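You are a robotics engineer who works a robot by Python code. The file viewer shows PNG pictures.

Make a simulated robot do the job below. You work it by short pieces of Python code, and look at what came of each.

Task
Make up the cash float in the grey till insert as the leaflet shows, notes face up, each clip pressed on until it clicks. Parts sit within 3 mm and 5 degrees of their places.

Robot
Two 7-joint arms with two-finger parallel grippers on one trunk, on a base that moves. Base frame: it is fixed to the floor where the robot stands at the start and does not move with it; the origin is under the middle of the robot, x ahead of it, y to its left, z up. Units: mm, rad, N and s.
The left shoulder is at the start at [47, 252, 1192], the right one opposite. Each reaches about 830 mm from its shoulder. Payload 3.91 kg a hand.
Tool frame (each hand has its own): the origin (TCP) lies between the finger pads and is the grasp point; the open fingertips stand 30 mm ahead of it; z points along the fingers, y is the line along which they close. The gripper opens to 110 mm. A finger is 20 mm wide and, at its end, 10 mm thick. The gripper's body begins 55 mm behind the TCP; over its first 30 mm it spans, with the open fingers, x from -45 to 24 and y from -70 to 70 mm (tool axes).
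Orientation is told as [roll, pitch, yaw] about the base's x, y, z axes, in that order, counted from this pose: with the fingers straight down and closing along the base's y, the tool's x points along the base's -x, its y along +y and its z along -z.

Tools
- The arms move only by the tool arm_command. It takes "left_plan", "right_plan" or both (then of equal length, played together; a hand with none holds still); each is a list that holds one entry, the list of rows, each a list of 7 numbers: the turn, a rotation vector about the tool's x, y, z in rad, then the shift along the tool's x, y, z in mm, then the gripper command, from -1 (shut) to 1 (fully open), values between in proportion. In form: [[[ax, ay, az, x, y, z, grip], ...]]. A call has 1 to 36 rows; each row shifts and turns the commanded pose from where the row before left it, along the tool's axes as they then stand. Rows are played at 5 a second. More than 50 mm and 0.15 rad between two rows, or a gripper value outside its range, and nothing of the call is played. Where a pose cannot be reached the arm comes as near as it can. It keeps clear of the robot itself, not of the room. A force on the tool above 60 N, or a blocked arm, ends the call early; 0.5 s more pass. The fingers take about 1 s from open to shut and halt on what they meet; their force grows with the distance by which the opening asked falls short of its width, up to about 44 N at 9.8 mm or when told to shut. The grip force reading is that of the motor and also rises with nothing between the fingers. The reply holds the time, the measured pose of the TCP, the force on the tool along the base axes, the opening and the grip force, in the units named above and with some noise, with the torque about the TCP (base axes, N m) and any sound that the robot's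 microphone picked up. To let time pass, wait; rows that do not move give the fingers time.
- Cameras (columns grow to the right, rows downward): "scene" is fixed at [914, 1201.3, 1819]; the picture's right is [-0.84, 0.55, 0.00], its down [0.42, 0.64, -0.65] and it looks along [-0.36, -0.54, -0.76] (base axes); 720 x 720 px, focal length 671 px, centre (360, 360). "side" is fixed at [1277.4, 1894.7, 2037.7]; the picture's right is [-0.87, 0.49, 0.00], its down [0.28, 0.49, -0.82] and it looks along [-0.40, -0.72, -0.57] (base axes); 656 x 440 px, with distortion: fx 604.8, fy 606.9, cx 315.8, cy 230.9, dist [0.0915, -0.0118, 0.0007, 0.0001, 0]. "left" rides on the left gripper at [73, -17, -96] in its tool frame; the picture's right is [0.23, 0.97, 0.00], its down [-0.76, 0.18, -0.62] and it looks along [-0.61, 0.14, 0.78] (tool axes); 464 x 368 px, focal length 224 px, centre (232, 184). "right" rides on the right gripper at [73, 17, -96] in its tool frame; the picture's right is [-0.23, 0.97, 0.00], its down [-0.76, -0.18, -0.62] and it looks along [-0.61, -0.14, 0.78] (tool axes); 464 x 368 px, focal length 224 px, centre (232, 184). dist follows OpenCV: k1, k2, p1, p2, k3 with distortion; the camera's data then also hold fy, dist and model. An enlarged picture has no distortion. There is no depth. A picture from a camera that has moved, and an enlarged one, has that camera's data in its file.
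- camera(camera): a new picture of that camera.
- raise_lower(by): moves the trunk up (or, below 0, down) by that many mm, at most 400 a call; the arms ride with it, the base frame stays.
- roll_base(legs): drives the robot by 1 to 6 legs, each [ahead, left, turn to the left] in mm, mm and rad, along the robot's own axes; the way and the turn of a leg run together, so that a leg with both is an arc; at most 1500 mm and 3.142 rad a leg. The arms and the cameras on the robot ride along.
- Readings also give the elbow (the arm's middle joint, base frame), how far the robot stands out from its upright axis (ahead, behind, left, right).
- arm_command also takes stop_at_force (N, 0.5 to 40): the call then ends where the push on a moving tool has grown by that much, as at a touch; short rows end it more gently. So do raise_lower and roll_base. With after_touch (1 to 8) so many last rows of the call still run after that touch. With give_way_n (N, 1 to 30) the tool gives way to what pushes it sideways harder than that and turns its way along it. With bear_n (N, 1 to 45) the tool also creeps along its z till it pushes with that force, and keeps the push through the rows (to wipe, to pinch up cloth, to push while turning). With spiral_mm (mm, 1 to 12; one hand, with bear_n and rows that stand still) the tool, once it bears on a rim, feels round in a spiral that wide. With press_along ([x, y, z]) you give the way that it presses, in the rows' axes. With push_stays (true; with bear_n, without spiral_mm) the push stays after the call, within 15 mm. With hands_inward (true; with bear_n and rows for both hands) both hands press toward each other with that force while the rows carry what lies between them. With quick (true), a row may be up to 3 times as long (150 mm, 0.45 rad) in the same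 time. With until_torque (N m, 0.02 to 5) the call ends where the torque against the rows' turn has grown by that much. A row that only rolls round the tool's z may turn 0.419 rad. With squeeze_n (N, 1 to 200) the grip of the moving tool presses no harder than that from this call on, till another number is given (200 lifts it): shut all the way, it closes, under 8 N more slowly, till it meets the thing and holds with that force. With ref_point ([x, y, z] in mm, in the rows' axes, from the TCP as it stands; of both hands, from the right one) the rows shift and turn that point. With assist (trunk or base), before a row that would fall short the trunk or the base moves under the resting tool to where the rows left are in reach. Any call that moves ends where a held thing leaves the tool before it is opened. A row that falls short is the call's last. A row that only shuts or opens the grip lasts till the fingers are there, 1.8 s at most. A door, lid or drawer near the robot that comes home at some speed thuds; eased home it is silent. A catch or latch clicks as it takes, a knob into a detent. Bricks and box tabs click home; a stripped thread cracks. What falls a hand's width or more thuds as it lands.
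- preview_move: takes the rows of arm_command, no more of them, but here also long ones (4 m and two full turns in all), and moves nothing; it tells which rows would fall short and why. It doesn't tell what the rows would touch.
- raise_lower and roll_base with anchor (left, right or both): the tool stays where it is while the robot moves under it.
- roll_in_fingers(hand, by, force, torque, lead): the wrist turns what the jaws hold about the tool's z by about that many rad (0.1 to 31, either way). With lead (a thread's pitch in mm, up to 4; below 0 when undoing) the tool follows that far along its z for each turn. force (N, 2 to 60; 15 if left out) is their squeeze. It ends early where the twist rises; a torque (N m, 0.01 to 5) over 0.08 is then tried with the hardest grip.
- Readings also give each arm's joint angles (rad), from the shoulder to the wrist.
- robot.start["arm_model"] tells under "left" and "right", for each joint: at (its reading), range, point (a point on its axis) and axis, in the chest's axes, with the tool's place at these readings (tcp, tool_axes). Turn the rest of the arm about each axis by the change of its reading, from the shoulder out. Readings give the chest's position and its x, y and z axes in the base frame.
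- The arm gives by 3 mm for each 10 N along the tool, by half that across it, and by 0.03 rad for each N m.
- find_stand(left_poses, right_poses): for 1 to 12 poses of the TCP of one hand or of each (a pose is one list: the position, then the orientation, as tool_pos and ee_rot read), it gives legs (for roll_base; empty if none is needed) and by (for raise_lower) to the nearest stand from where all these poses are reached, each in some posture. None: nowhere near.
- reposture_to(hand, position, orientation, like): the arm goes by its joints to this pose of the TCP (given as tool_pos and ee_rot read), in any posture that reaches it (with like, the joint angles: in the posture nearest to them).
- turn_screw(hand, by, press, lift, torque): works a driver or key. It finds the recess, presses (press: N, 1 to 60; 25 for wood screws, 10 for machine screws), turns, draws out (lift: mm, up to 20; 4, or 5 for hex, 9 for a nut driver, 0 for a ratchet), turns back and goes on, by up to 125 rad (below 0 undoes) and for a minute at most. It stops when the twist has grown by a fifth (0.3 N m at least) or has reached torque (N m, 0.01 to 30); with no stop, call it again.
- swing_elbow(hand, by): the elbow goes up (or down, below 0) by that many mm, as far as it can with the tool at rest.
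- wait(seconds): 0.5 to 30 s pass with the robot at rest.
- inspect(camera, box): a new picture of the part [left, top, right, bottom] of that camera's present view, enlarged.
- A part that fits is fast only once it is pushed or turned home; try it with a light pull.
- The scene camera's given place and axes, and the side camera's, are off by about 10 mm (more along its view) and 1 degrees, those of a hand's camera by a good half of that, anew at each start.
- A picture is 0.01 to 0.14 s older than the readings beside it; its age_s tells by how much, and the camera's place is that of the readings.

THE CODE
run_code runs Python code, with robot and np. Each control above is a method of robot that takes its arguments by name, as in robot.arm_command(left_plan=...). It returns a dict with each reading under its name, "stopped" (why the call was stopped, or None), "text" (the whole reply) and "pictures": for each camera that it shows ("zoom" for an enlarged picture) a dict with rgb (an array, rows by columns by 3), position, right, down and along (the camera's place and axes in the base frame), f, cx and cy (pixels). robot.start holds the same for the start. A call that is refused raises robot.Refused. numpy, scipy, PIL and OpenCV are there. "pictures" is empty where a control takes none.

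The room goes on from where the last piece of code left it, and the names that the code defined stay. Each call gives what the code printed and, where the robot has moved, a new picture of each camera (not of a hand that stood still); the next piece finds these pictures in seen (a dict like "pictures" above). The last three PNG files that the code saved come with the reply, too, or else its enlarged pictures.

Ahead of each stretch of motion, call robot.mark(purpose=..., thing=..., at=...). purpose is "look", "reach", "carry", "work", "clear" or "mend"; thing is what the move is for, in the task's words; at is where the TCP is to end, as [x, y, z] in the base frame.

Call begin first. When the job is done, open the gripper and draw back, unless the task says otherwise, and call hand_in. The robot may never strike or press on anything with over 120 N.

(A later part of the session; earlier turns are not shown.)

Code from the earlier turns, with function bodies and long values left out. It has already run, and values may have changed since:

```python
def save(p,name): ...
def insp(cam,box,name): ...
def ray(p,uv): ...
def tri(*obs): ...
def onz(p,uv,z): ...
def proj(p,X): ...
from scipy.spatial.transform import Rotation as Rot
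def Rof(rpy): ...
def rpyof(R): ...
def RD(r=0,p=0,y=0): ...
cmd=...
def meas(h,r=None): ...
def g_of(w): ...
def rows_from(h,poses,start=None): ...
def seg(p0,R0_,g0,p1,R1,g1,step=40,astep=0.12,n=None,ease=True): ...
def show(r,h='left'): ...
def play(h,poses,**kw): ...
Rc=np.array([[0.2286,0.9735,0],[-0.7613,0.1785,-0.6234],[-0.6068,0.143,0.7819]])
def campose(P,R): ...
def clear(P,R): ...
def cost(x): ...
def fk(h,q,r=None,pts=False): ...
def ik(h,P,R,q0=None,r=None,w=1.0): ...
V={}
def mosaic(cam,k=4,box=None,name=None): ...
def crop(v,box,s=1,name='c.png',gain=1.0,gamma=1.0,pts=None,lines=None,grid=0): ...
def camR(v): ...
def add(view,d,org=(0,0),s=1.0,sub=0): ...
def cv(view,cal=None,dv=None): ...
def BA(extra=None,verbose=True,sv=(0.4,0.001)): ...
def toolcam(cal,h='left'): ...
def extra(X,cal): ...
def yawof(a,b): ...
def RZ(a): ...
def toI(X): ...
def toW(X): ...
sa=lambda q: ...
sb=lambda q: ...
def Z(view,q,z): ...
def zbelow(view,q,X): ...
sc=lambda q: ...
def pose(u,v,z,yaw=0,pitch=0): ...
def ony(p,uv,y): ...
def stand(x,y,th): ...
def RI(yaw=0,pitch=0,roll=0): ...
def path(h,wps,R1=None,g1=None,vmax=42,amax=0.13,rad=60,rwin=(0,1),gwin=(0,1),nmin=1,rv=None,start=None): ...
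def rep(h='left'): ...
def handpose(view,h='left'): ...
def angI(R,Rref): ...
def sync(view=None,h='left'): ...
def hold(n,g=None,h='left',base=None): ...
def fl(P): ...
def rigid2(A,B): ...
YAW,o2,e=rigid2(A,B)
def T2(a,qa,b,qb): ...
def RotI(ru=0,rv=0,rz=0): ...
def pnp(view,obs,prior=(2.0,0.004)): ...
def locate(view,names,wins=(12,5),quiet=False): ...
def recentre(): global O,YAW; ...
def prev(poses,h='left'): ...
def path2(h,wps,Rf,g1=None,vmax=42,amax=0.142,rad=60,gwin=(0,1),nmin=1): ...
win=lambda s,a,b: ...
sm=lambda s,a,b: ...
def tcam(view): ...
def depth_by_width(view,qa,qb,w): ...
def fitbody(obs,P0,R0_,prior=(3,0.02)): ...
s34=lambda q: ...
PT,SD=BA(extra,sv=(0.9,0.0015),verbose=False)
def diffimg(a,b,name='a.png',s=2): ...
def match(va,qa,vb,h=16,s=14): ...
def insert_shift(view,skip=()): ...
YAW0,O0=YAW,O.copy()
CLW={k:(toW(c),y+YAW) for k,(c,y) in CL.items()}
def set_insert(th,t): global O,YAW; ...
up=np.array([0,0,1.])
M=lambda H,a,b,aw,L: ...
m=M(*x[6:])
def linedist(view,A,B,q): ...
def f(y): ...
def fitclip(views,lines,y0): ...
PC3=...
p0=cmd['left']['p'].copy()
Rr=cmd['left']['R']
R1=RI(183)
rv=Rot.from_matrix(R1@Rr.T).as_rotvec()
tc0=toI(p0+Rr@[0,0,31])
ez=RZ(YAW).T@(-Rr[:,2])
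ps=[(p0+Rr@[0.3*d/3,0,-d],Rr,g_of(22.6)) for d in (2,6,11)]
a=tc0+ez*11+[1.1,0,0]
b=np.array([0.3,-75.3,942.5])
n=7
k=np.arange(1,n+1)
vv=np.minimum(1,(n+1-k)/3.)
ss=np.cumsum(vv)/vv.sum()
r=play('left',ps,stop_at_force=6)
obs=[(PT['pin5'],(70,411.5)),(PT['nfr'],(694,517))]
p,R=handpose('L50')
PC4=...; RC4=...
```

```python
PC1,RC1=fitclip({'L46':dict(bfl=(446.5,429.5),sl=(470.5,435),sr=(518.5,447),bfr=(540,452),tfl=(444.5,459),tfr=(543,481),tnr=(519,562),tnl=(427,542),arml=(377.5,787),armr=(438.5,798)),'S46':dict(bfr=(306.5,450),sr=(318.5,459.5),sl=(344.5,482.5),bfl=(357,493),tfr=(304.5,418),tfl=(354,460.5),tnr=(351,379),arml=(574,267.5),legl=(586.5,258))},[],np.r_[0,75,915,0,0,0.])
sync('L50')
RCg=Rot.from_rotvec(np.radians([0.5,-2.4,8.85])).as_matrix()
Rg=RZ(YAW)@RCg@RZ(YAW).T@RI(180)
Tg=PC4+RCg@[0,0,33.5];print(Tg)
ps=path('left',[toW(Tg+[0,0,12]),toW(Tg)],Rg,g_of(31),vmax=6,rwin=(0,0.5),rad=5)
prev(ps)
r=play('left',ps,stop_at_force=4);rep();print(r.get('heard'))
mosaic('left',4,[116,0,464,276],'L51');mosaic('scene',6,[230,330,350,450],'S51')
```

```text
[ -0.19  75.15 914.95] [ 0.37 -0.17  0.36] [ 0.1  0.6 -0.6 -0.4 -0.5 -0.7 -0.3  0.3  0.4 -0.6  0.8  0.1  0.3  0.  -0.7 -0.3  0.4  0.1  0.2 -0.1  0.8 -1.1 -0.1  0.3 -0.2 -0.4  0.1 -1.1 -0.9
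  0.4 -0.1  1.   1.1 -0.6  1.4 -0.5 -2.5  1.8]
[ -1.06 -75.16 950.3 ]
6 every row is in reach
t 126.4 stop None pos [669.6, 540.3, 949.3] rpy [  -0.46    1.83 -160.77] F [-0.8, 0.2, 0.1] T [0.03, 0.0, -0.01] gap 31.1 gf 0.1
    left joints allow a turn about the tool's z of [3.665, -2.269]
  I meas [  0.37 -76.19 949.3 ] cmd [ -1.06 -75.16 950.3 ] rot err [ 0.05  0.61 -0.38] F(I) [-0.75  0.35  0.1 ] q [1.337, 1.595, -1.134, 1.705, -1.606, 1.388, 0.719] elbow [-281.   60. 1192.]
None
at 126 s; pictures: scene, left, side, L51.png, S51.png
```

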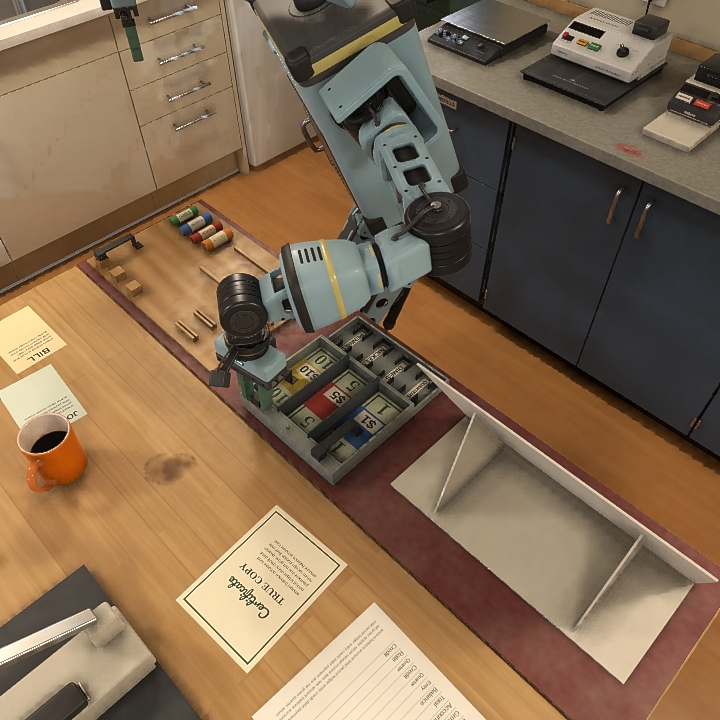

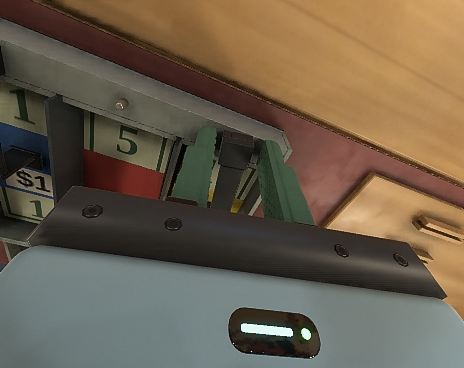

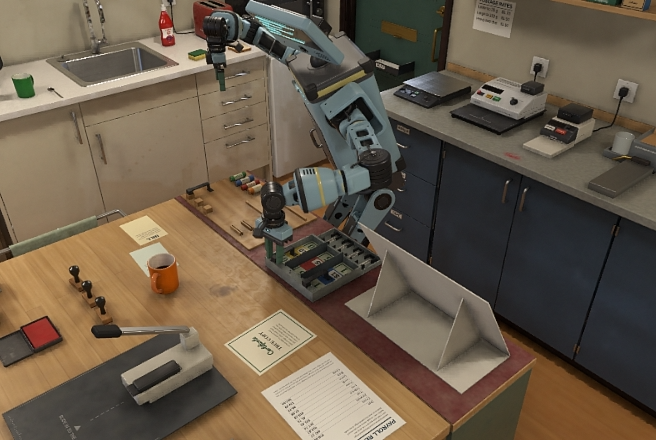

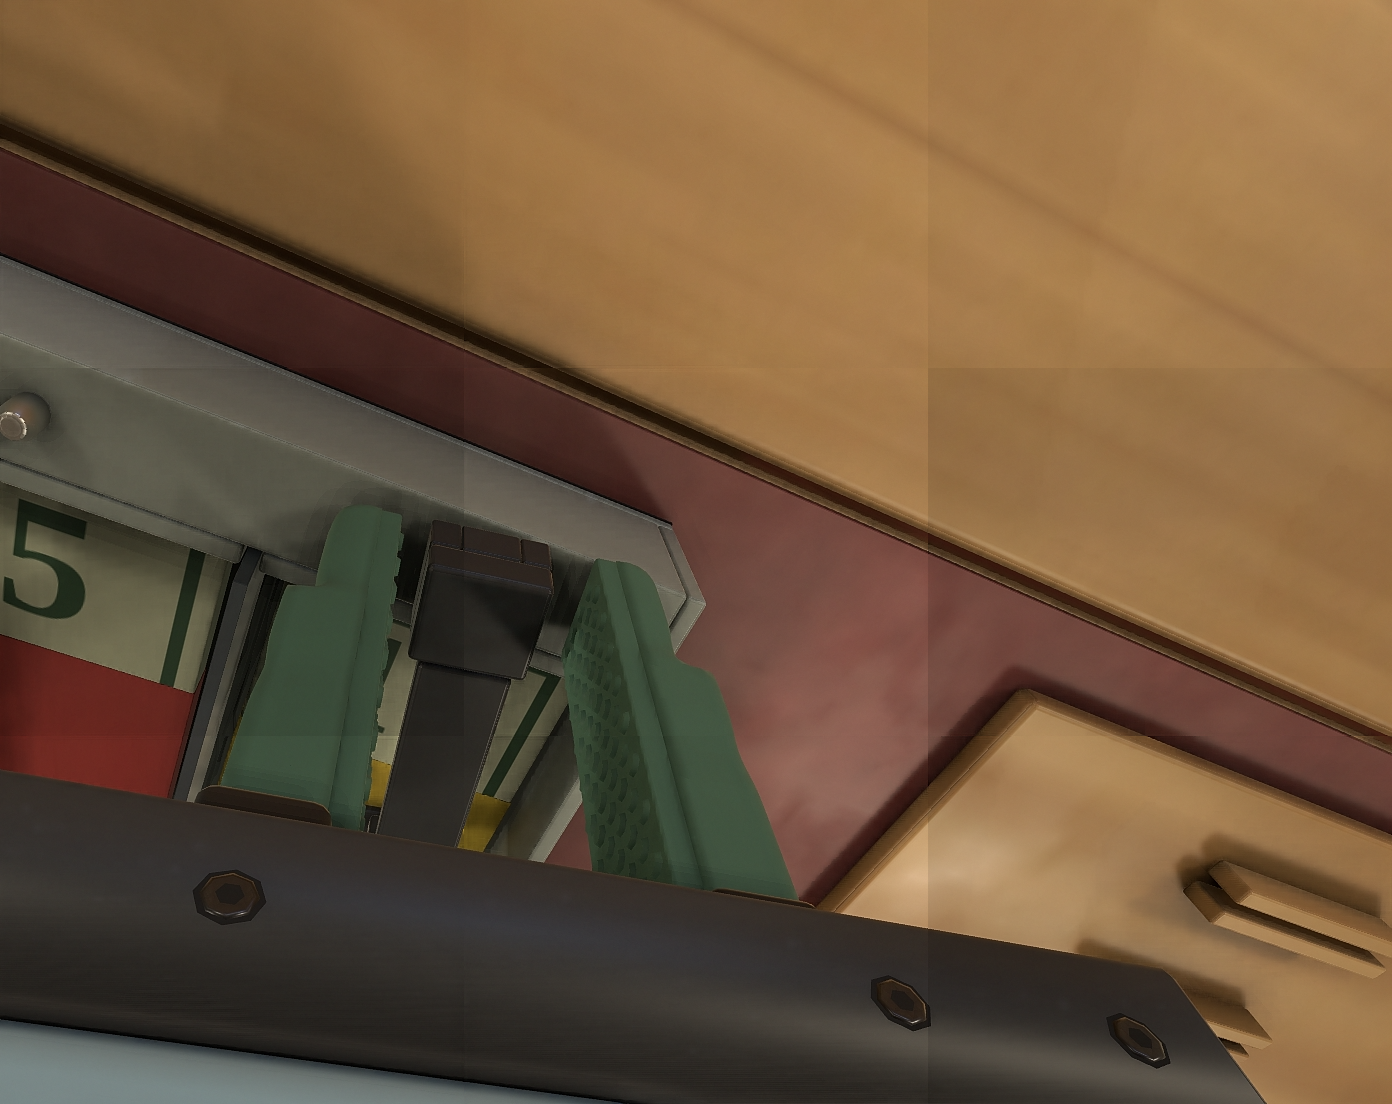

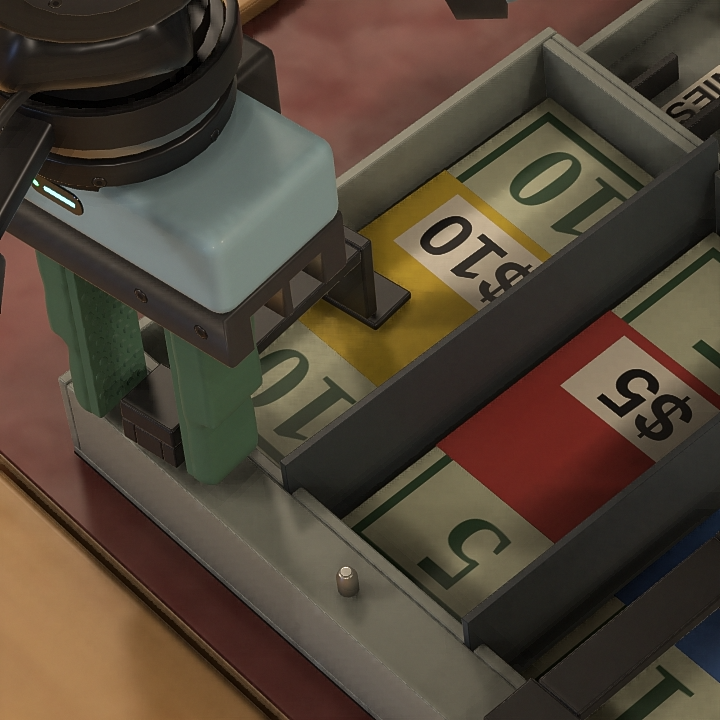

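```python
obs=[(PT['pin5'],(12.5,426)),(PT['nfr'],(707,604))]
print(pnp('L51',obs),V['L51']['dv'])
p,R=handpose('L51');print(toI(p),angI(R,Rg))
print('hub bottom in tool',R.T@(toW(PC4)-p), angI(RZ(YAW)@RC4@RZ(YAW).T@RI(180),R))
c=tcam('L51')
for z in (31.2,33.): print(z,onz(c,(463,527),z),onz(c,(521,539),z))
crop('L51',[380,480,620,860],3,'a.png',gamma=0.5,grid=20,pts=[proj(cv('L51'),toW(PC4+RC4@np.array(m[n],float))) for n in m])
```

```text
[0.03 0.02] [-0.38  0.7  -0.81 -0.   -0.   -0.  ]
[ -0.42 -76.23 949.69] [ 0.06  0.57 -0.42]
hub bottom in tool [-0.13 -1.08 32.89] [ 0.43 -0.79  0.43]
31.2 [ 9.43 -6.18 31.2 ] [ 9.59  3.5  31.2 ]
33.0 [ 8.6 -6.  33. ] [ 8.77  3.82 33.  ]
at 126 s; pictures: a.png
```

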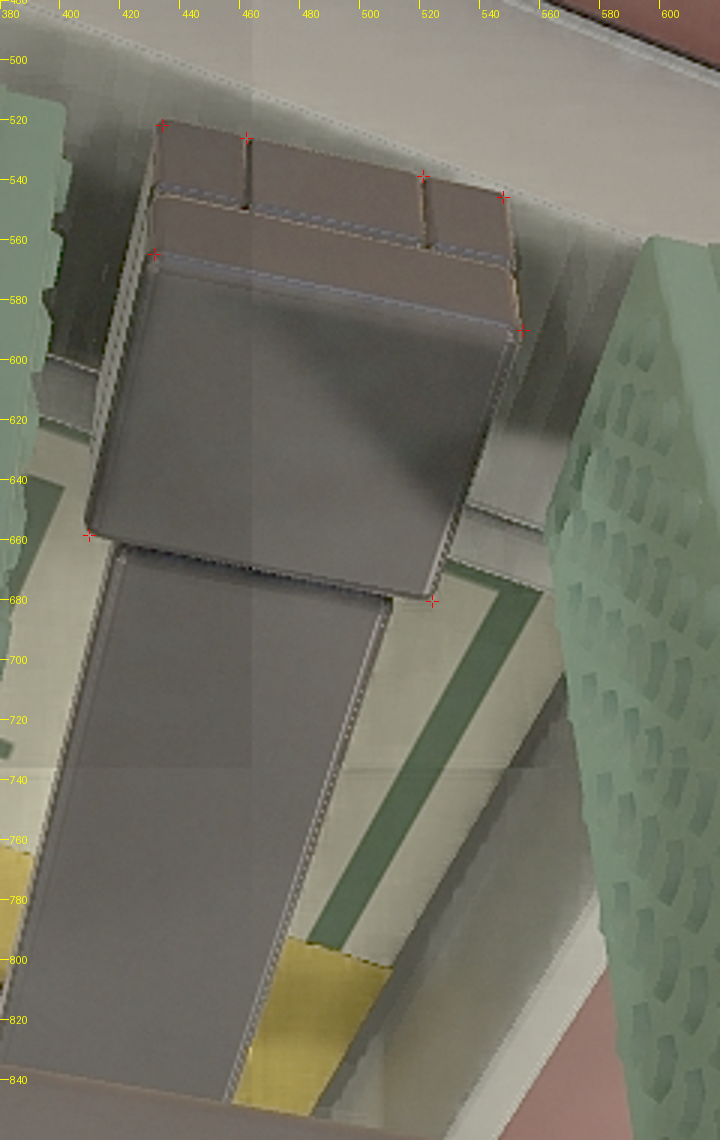

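```python
sync('L51');p0=cmd['left']['p'].copy();Rr=cmd['left']['R']
hb=np.array([-0.15,0,32.9])
pA=p0+Rr@[0,-0.8,0]
r=play('left',[(pA,Rr,-1)]*4);rep()
R1=RotI(0,0.7,0)@RI(180);rv=Rot.from_matrix(R1@Rr.T).as_rotvec()
h0=toI(pA+Rr@hb);h1=np.array([-0.1,-75,919.3]);print(h0)
ps=[]
for t,u in [(0,0.5),(0.12,1),(0.35,1),(0.65,1),(0.88,1),(1,1)]:
    Rt=Rot.from_rotvec(rv*t).as_matrix()@Rr;ps.append((toW(h0+(h1-h0)*u)-Rt@hb,Rt,-1))
prev(ps)
r=play('left',ps,stop_at_force=8);rep();print(r.get('heard'))
mosaic('left',4,[116,0,464,276],'L52');mosaic('scene',6,[230,330,350,450],'S52')
```

```text
t 127.5 stop None pos [669.4, 540.6, 949.3] rpy [  -0.46    1.83 -160.77] F [0.1, 0.2, 0.2] T [0.07, -0.03, -0.02] gap 19.1 gf 44.3
    left joints allow a turn about the tool's z of [3.665, -2.269]
  I meas [  0.23 -75.85 949.3 ] cmd [ -0.54 -75.44 949.7 ] rot err [-0.01  0.04  0.04] F(I) [0.14 0.18 0.2 ] q [1.337, 1.595, -1.134, 1.705, -1.606, 1.388, 0.719] elbow [-281.   60. 1192.]
[  0.34 -75.04 916.81]
6 every row is in reach
t 129.1 stop None pos [669.2, 540.6, 953.5] rpy [   0.06   -0.4  -168.97] F [0.0, 0.3, 0.5] T [0.01, 0.01, 0.01] gap 19.1 gf 44.8
    left joints allow a turn about the tool's z of [3.491, -2.443]
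  I meas [  0.04 -75.82 953.5 ] cmd [  0.45 -75.   952.2 ] rot err [-0.06 -0.3   0.27] F(I) [0.06 0.29 0.5 ] q [1.34, 1.58, -1.119, 1.665, -1.576, 1.431, 0.545] elbow [-274.   55. 1188.]
None
at 129 s; pictures: scene, left, side, L52.png, S52.png
```

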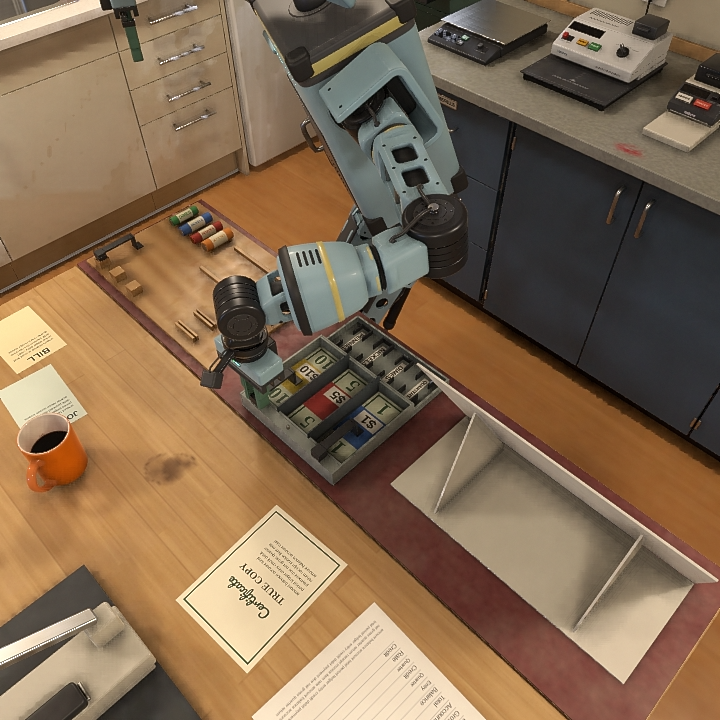

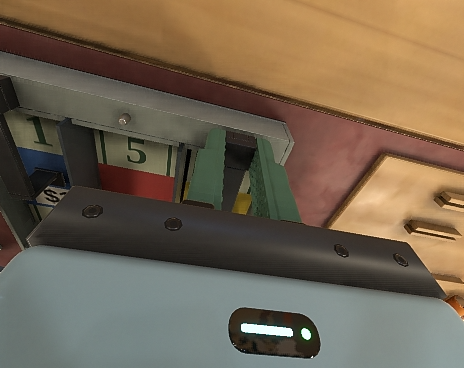

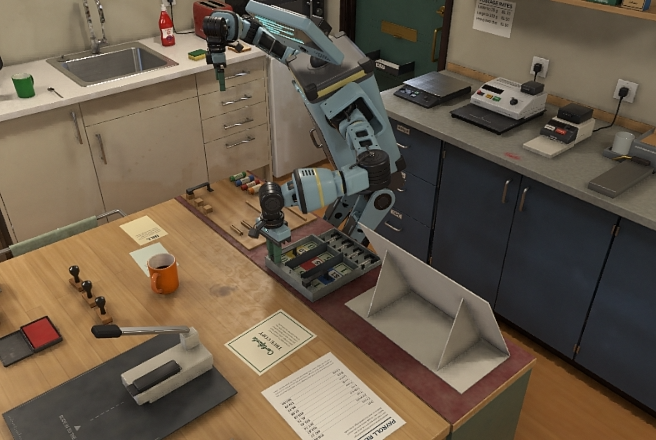

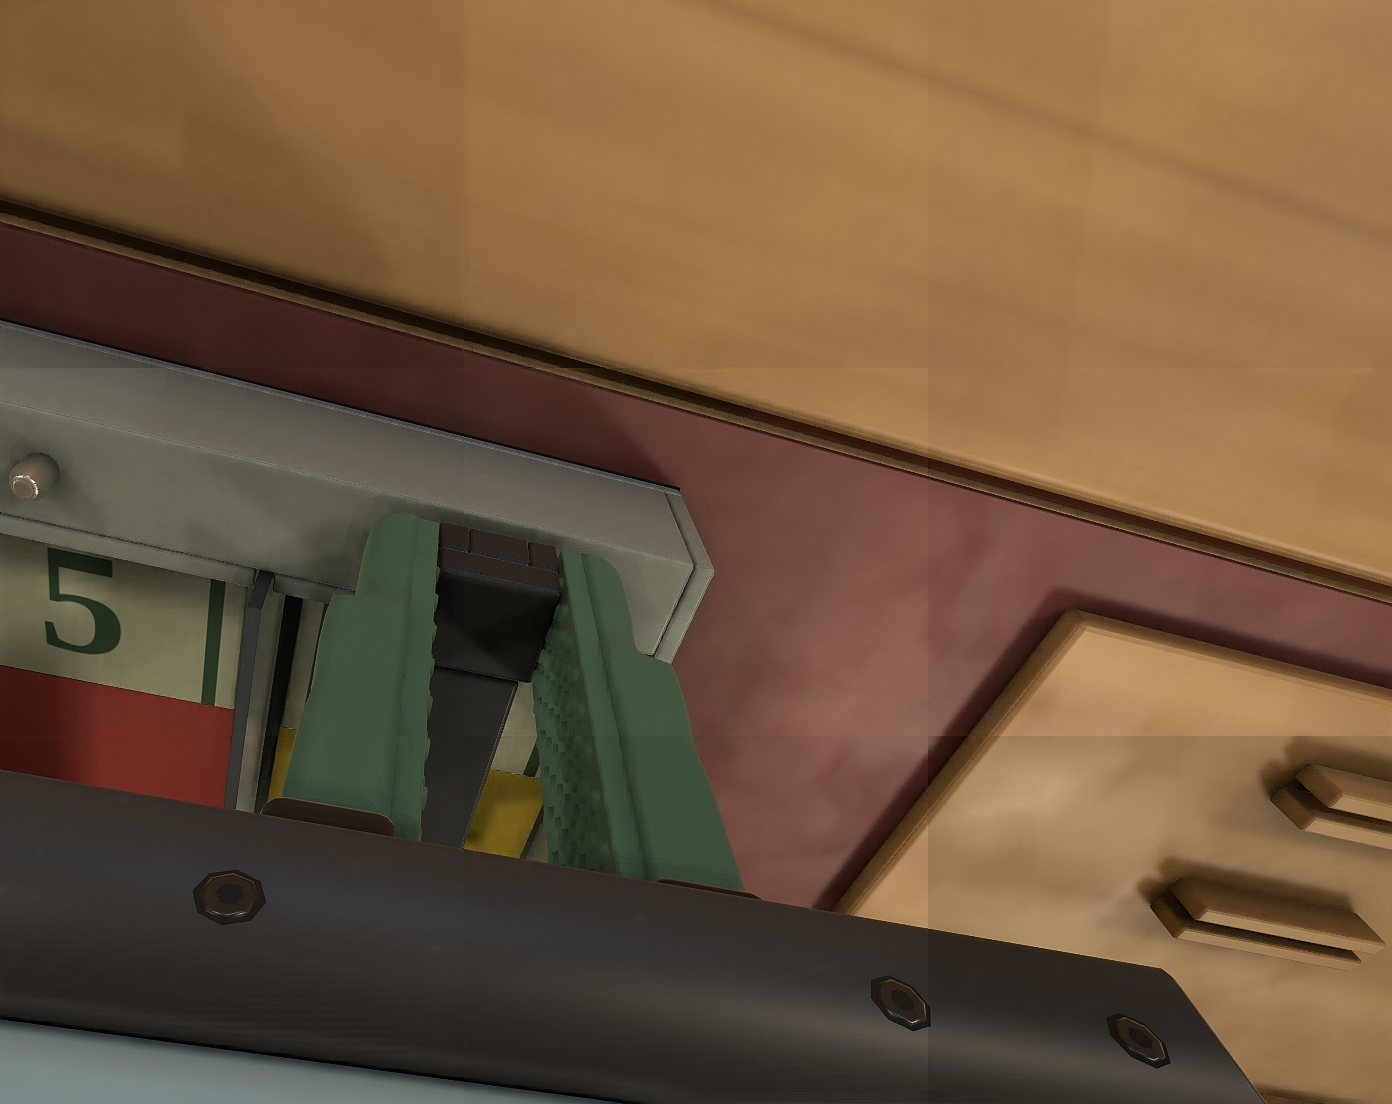

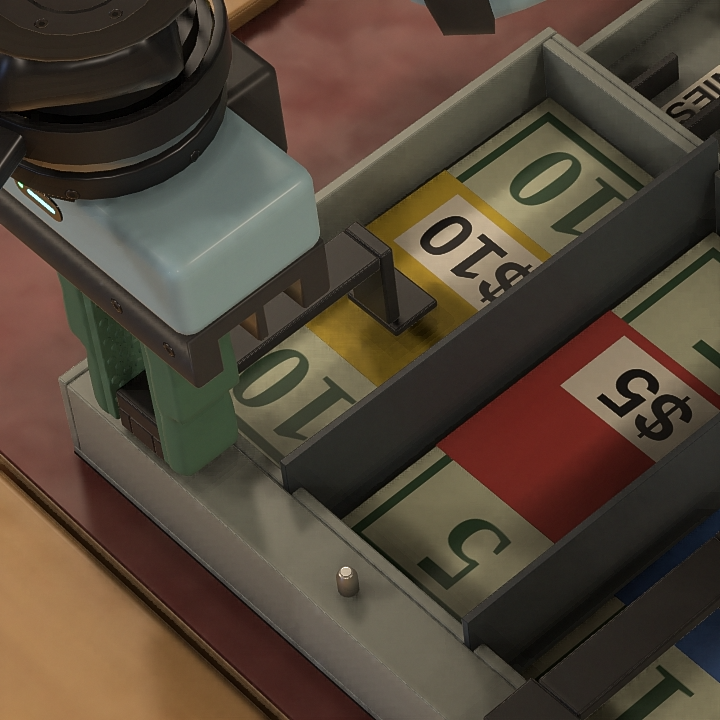

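```python
obs=[(PT['pin5'],(25,487)),(PT['nfr'],(714,572))]
print(pnp('L52',obs),V['L52']['dv'])
p,R=handpose('L52');print(toI(p),angI(R,RI(180)),toI(p+R@hb))
PC5,RC5=fitclip({'L52':dict(sl=(469.5,528),sr=(528,541),tfr=(560,591),tnr=(528,683)),'S52':dict(legl=(390,248),arml=(380,257),armr=(346,229.5),tfr=(118,392))},[('L52',-1,(517,683)),('L52',-1,(463,849))],np.r_[0,-75,919,0,0,0.])
assert abs(PC5[0])<1.5 and abs(PC5[1]+75)<1.5 and np.degrees(Rot.from_matrix(RC5).magnitude())<2.5
sync('L52');p0=cmd['left']['p'].copy();Rr=cmd['left']['R']
dz=PC5[2]-915.0;print(dz)
ps=[(p0-h*up,Rr,-1) for h in np.arange(1.5,dz+3.6,1.7)]
r=play('left',ps,stop_at_force=6);rep();print(r.get('heard'))
```

```text
[0.17 0.19] [ 0.27 -0.08 -0.61  0.    0.   -0.01]
[  1.36 -75.18 952.94] [0.29 0.25 0.75] [  1.07 -75.01 920.04]
[  0.24 -75.29 918.92] [-0.23  0.17  1.09] [-0.1  0.7 -0.2  0.7 -0.1  0.8  1.  -0.6 -0.5  2.2  1.  -0.3 -0.6 -0.6 -0.9  1.8 -0.2 -0.5]
3.9215906414775645
t 130.1 stop None pos [669.5, 541.3, 947.7] rpy [   0.11   -0.34 -169.14] F [1.2, -0.9, 4.0] T [-0.01, 0.15, 0.06] gap 19.1 gf 44.2
    left joints allow a turn about the tool's z of [3.491, -2.443]
    heard snap
  I meas [  0.46 -75.19 947.7 ] cmd [  1.36 -75.18 946.34] rot err [-0.41  0.09 -0.65] F(I) [ 1.01 -1.11  4.  ] q [1.332, 1.576, -1.124, 1.662, -1.578, 1.419, 0.543] elbow [-273.   54. 1188.]
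snap
at 130 s; pictures: scene, left, side
```

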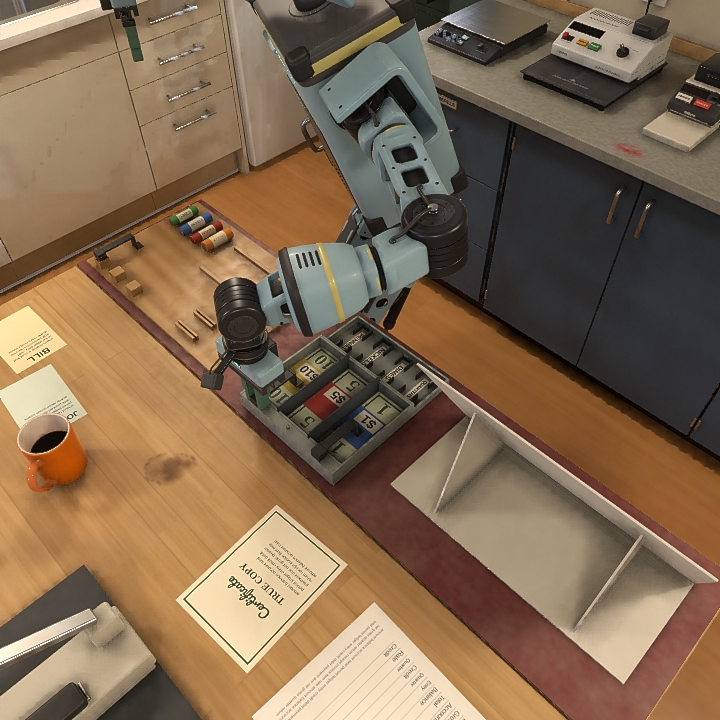

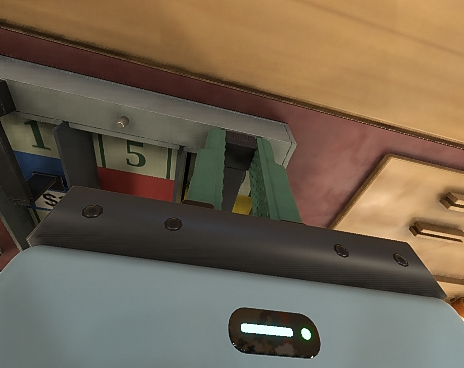

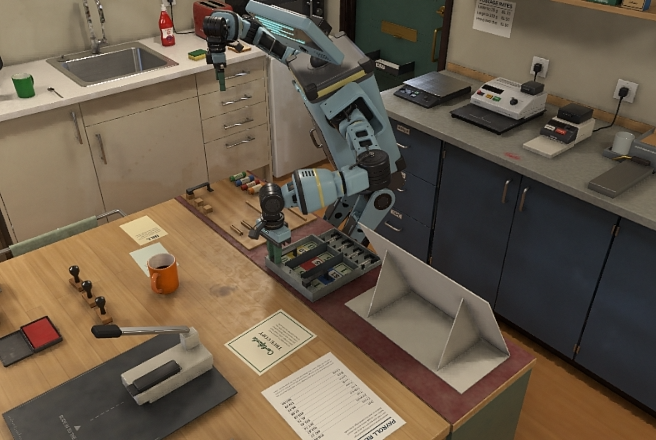

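```python
p0=cmd['left']['p'].copy()
r=play('left',[(p0+2*up,Rr,-1),(p0+4*up,Rr,-1),(p0+4*up,Rr,-1),(p0+4*up,Rr,-1)]);rep();print(r.get('heard'))
```

```text
t 131.0 stop None pos [669.6, 541.3, 947.7] rpy [   0.06   -0.63 -169.02] F [-0.7, -2.3, -4.6] T [-0.01, 0.07, -0.01] gap 19.1 gf 43.4
    left joints allow a turn about the tool's z of [3.491, -2.443]
  I meas [  0.56 -75.2  947.7 ] cmd [  1.36 -75.18 950.34] rot err [-0.36  0.38 -0.54] F(I) [-1.12 -2.13 -4.6 ] q [1.332, 1.576, -1.122, 1.662, -1.576, 1.422, 0.543] elbow [-271.   55. 1186.]
None
at 131 s; pictures: scene, side
```

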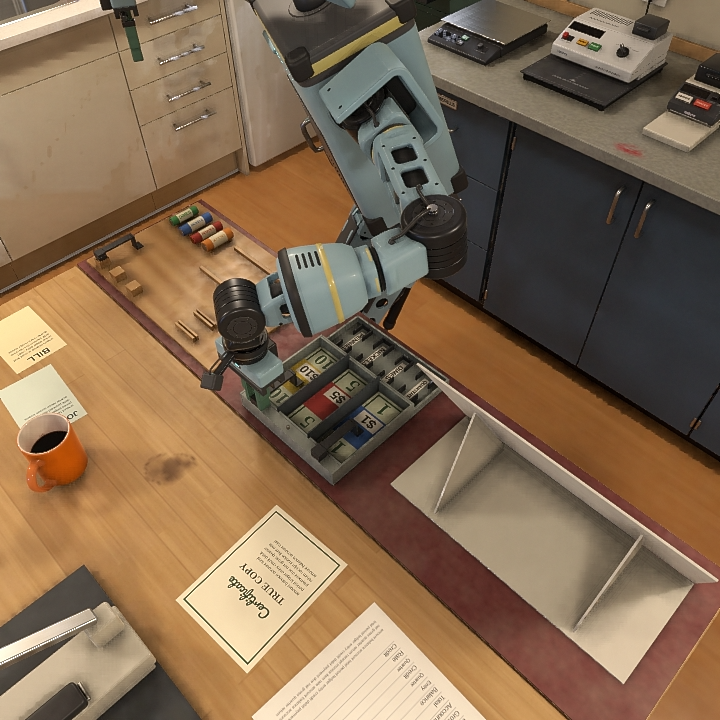

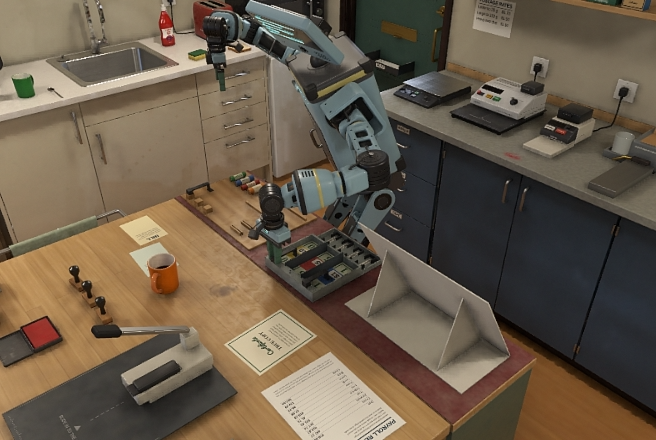

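```python
P1=p0+2.3*up;g32=g_of(32)
robot.mark(purpose='clear',thing='clip for the $10 notes',at=fl(P1+66*up))
ps=[(P1,Rr,g32)]*3+[(P1+h*up,Rr,g32) for h in (5,14,28,44,58,66)]
prev(ps)
r=play('left',ps);rep();print(r.get('heard'))
mosaic('left',4,[116,0,464,276],'L53');mosaic('scene',6,[230,330,350,450],'S53')
```

```text
9 every row is in reach
t 133.2 stop None pos [667.6, 542.5, 1014.7] rpy [   0.06   -0.52 -169.02] F [0.1, -0.7, -0.5] T [-0.01, 0.01, 0.03] gap 31.9 gf 0.1
    left joints allow a turn about the tool's z of [3.491, -2.443]
  I meas [  -1.18  -73.65 1014.7 ] cmd [   1.36  -75.18 1014.64] rot err [-0.35  0.26 -0.54] F(I) [-0.03 -0.71 -0.5 ] q [1.403, 1.593, -1.009, 1.677, -1.55, 1.607, 0.545] elbow [-278.   58. 1194.]
None
at 133 s; pictures: scene, left, side, L53.png, S53.png
```

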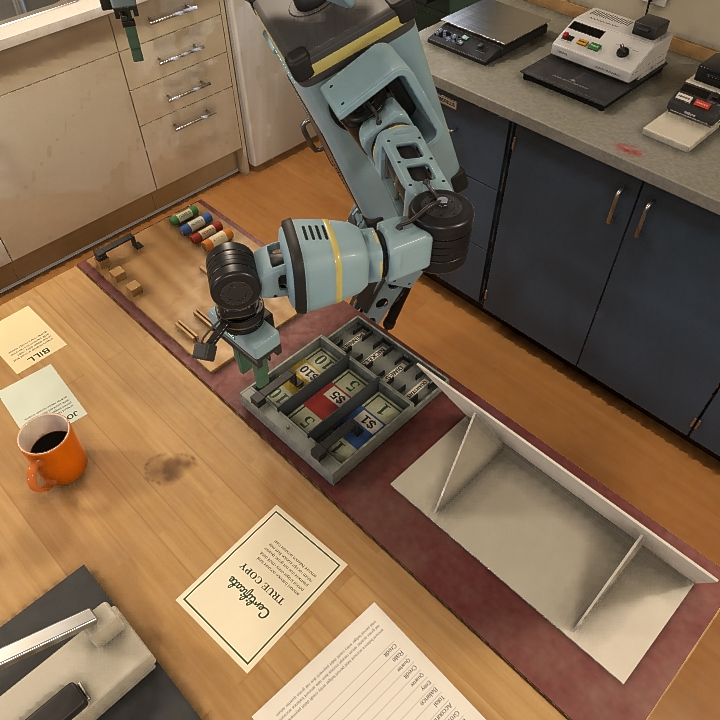

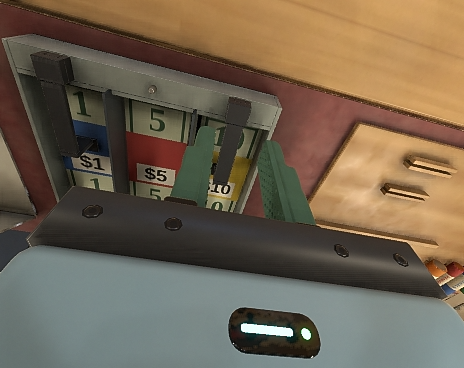

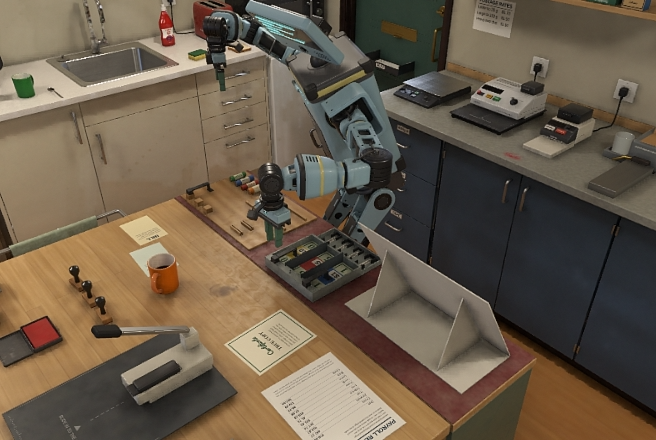

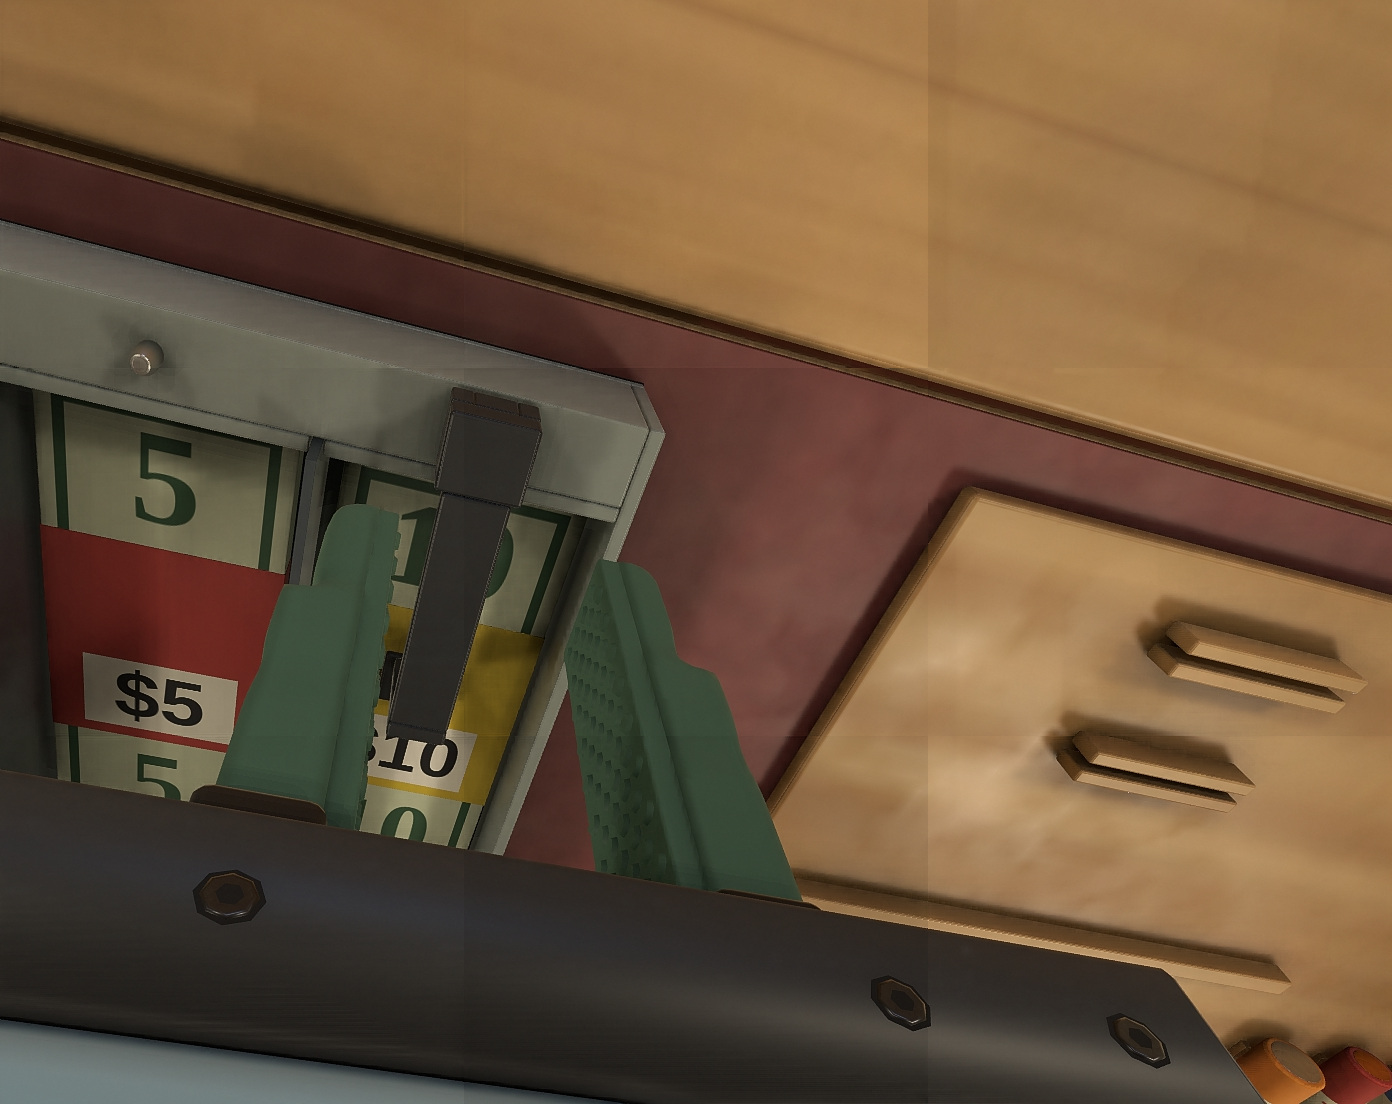

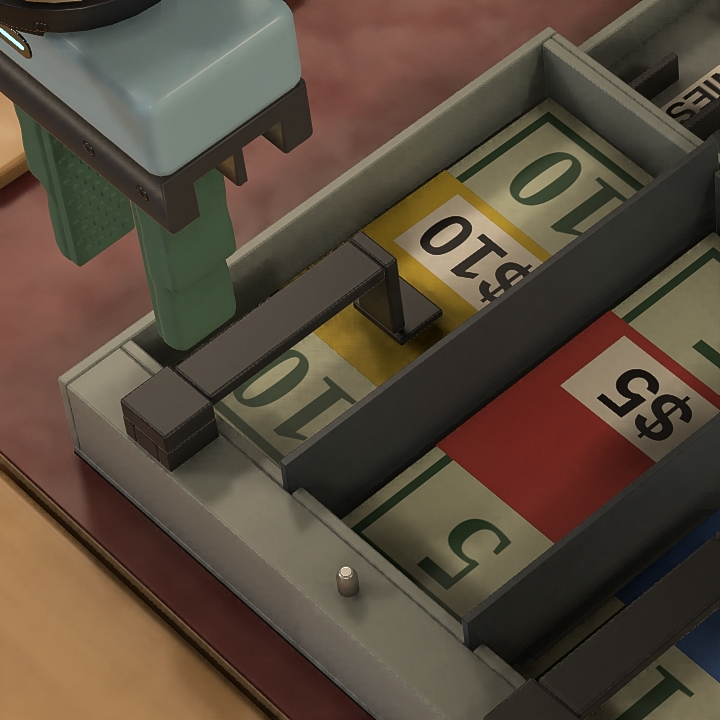

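```python
print({k:toI(v) if np.ndim(v)==1 else v for k,v in (CLW.items() if isinstance(CLW,dict) else enumerate(CLW))})
hc=np.mean([toI(PT['h1'+k]) for k in ('fl','fr','nl','nr')],0);print(hc)
obs=[(PT['pin5'],(141.5,363)),(PT['nfr'],(665,433))]
print(pnp('L53',obs),V['L53']['dv'])
p,R=handpose('L53');print(toI(p),angI(R,RI(180)))
mosaic('scene',6,[70,190,250,310],'S53t')
sync('L53')
Rc=RZ(YAW0)@RD(0,0,180)
pre=np.array(CLW[1],float).copy();pre[2]=972
print(toI(pre))
ps=path('left',[toW([-8,-250,1040]),pre+[0,0,50]+RZ(YAW)@[0,40,0],pre],Rc,g_of(32),vmax=42,rad=[120,60])
prev(ps)
```

```text
Traceback (most recent call last):
  File "code124", line 1, in <module>
    print({k:toI(v) if np.ndim(v)==1 else v for k,v in (CLW.items() if isinstance(CLW,dict) else enumerate(CLW))})
                       ~~~~~~~^^^
ValueError: setting an array element with a sequence. The requested array has an inhomogeneous shape after 1 dimensions. The detected shape was (2,) + inhomogeneous part.
at 133 s; pictures: none, as the robot has not moved
```

```python
print(CLW)
```

```text
{3: (array([730.4 , 129.22, 919.22]), np.float64(10.549113842326706)), 2: (array([741.1 ,  69.79, 919.19]), np.float64(10.547484640732751)), 1: (array([752.11,  10.61, 919.17]), np.float64(10.327335433298252))}
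at 133 s; pictures: none, as the robot has not moved
```

```python
print(toI(CLW[1][0]))
obs=[(PT['pin5'],(141.5,363)),(PT['nfr'],(665,433))]
print(pnp('L53',obs),V['L53']['dv'])
p,R=handpose('L53');print(toI(p),angI(R,RI(180)))
mosaic('scene',6,[70,190,250,310],'S53t')
sync('L53')
Rc=RZ(CLW[1][1])@RD(0,0,180)
pre=np.array(CLW[1][0],float).copy();pre[2]=972
print(toI(pre))
ps=path('left',[toW([-8,-250,1040]),pre+[0,0,50]+RZ(YAW)@[0,40,0],pre],Rc,g_of(32),vmax=42,rad=[120,60])
prev(ps)
for P,_,_ in ps: print(toI(P),end=' ')
```

```text
[ -17.53 -611.97  919.17]
[0.08 0.09] [-0.18 -0.34 -1.01  0.    0.   -0.  ]
[  -0.42  -74.15 1014.27] [-0.01  0.55  0.22]
[ -17.53 -611.97  972.  ]
16 every row is in reach
[  -0.99  -87.27 1016.19] [  -2.12 -113.5  1020.03] [  -3.8  -152.89 1025.57] [  -5.41 -192.42 1029.95] [  -6.94 -232.08 1033.02] [  -8.38 -271.82 1034.73] [  -9.73 -311.61 1035.11] [ -10.99 -351.38 1034.18] [ -12.18 -391.12 1032.11] [ -13.36 -430.85 1029.89] [ -14.53 -470.58 1027.67] [ -15.71 -510.31 1025.45] [ -16.76 -549.44 1018.83] [ -17.4  -584.71 1000.83] [ -17.53 -603.66  982.35] [ -17.53 -611.97  972.  ]
at 133 s; pictures: scene, side, S53t.png
```

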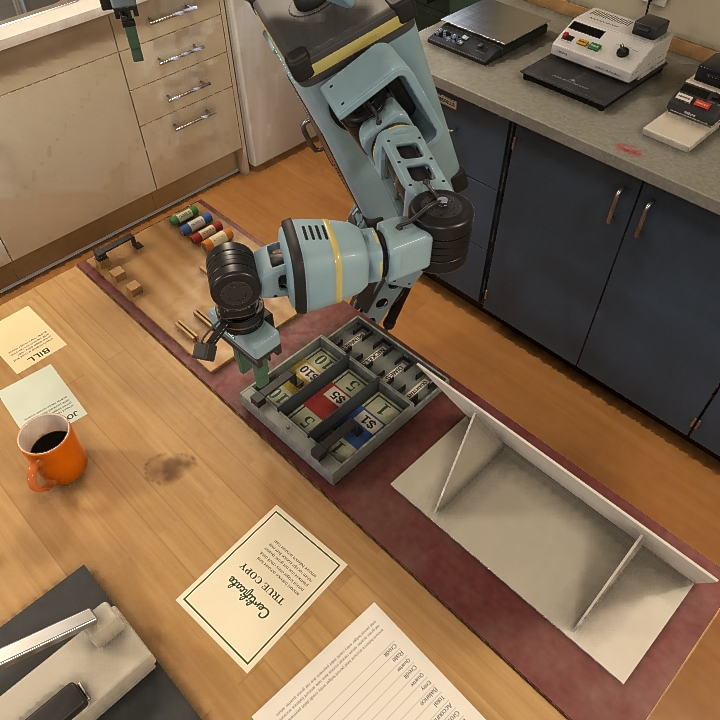

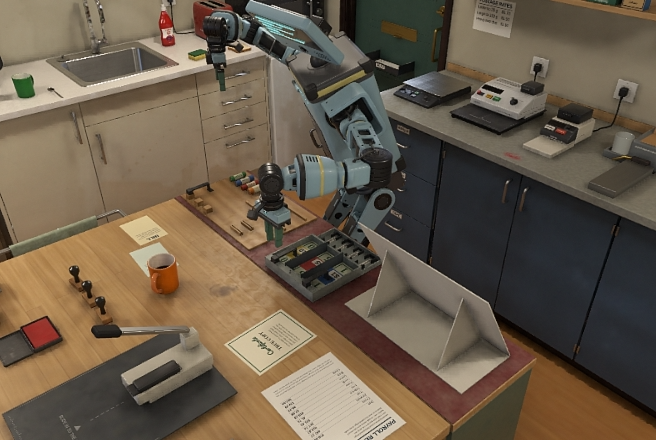

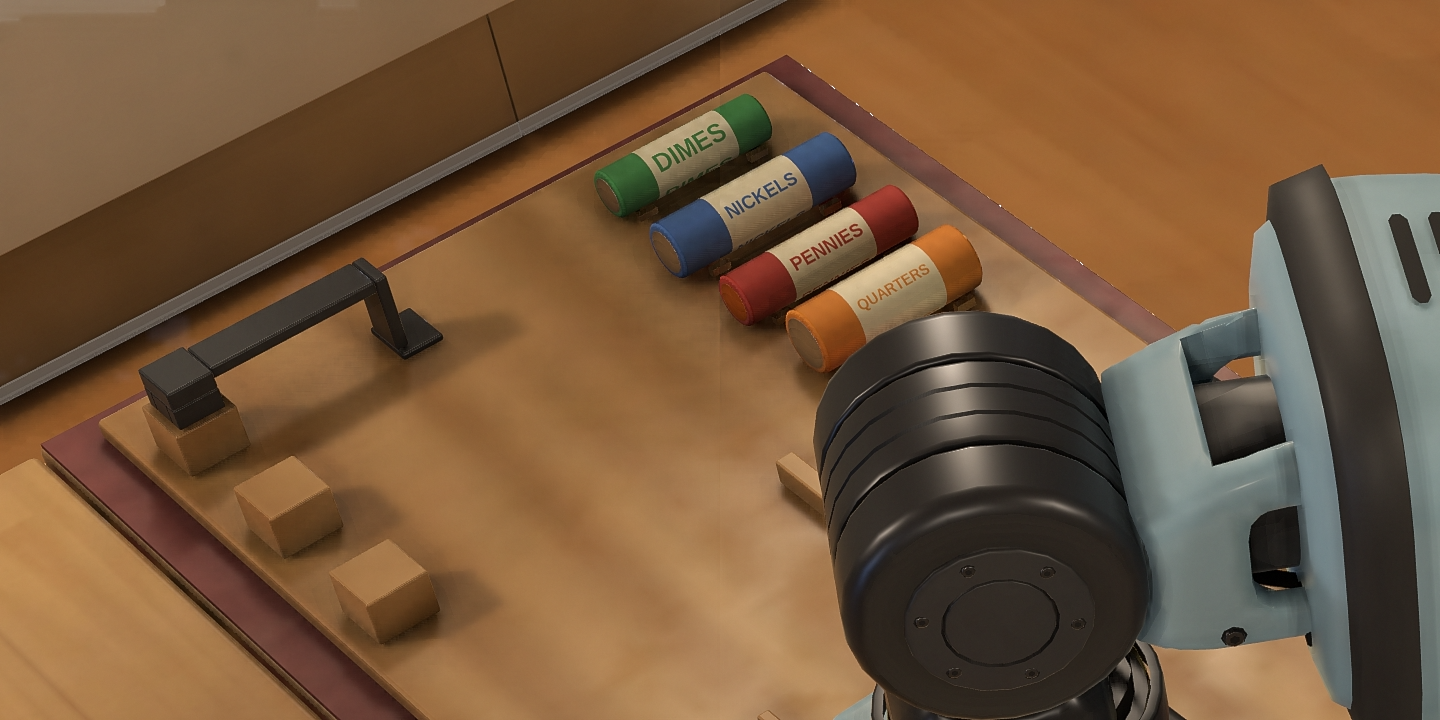

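```python
robot.mark(purpose='reach',thing='clip for the $5 notes',at=fl([pre[0],pre[1],939.5]))
r=play('left',ps);rep();print(r.get('heard'))
mosaic('left',4,[116,0,464,276],'L54');mosaic('scene',6,[40,190,160,310],'S54')
```

```text
t 136.8 stop None pos [751.8, 9.7, 973.3] rpy [   0.17    0.   -170.  ] F [0.1, -0.8, 0.4] T [0.0, 0.01, -0.01] gap 31.9 gf 0.0
    left joints allow a turn about the tool's z of [4.189, -1.745]
  I meas [ -18.01 -612.8   973.3 ] cmd [ -17.53 -611.97  972.  ] rot err [-0.17  0.   -0.32] F(I) [-0.05 -0.8   0.4 ] q [1.752, 0.246, -1.321, 1.121, -1.819, 1.672, 1.281] elbow [-129. -328. 1139.]
None
at 137 s; pictures: scene, left, side, L54.png, S54.png
```

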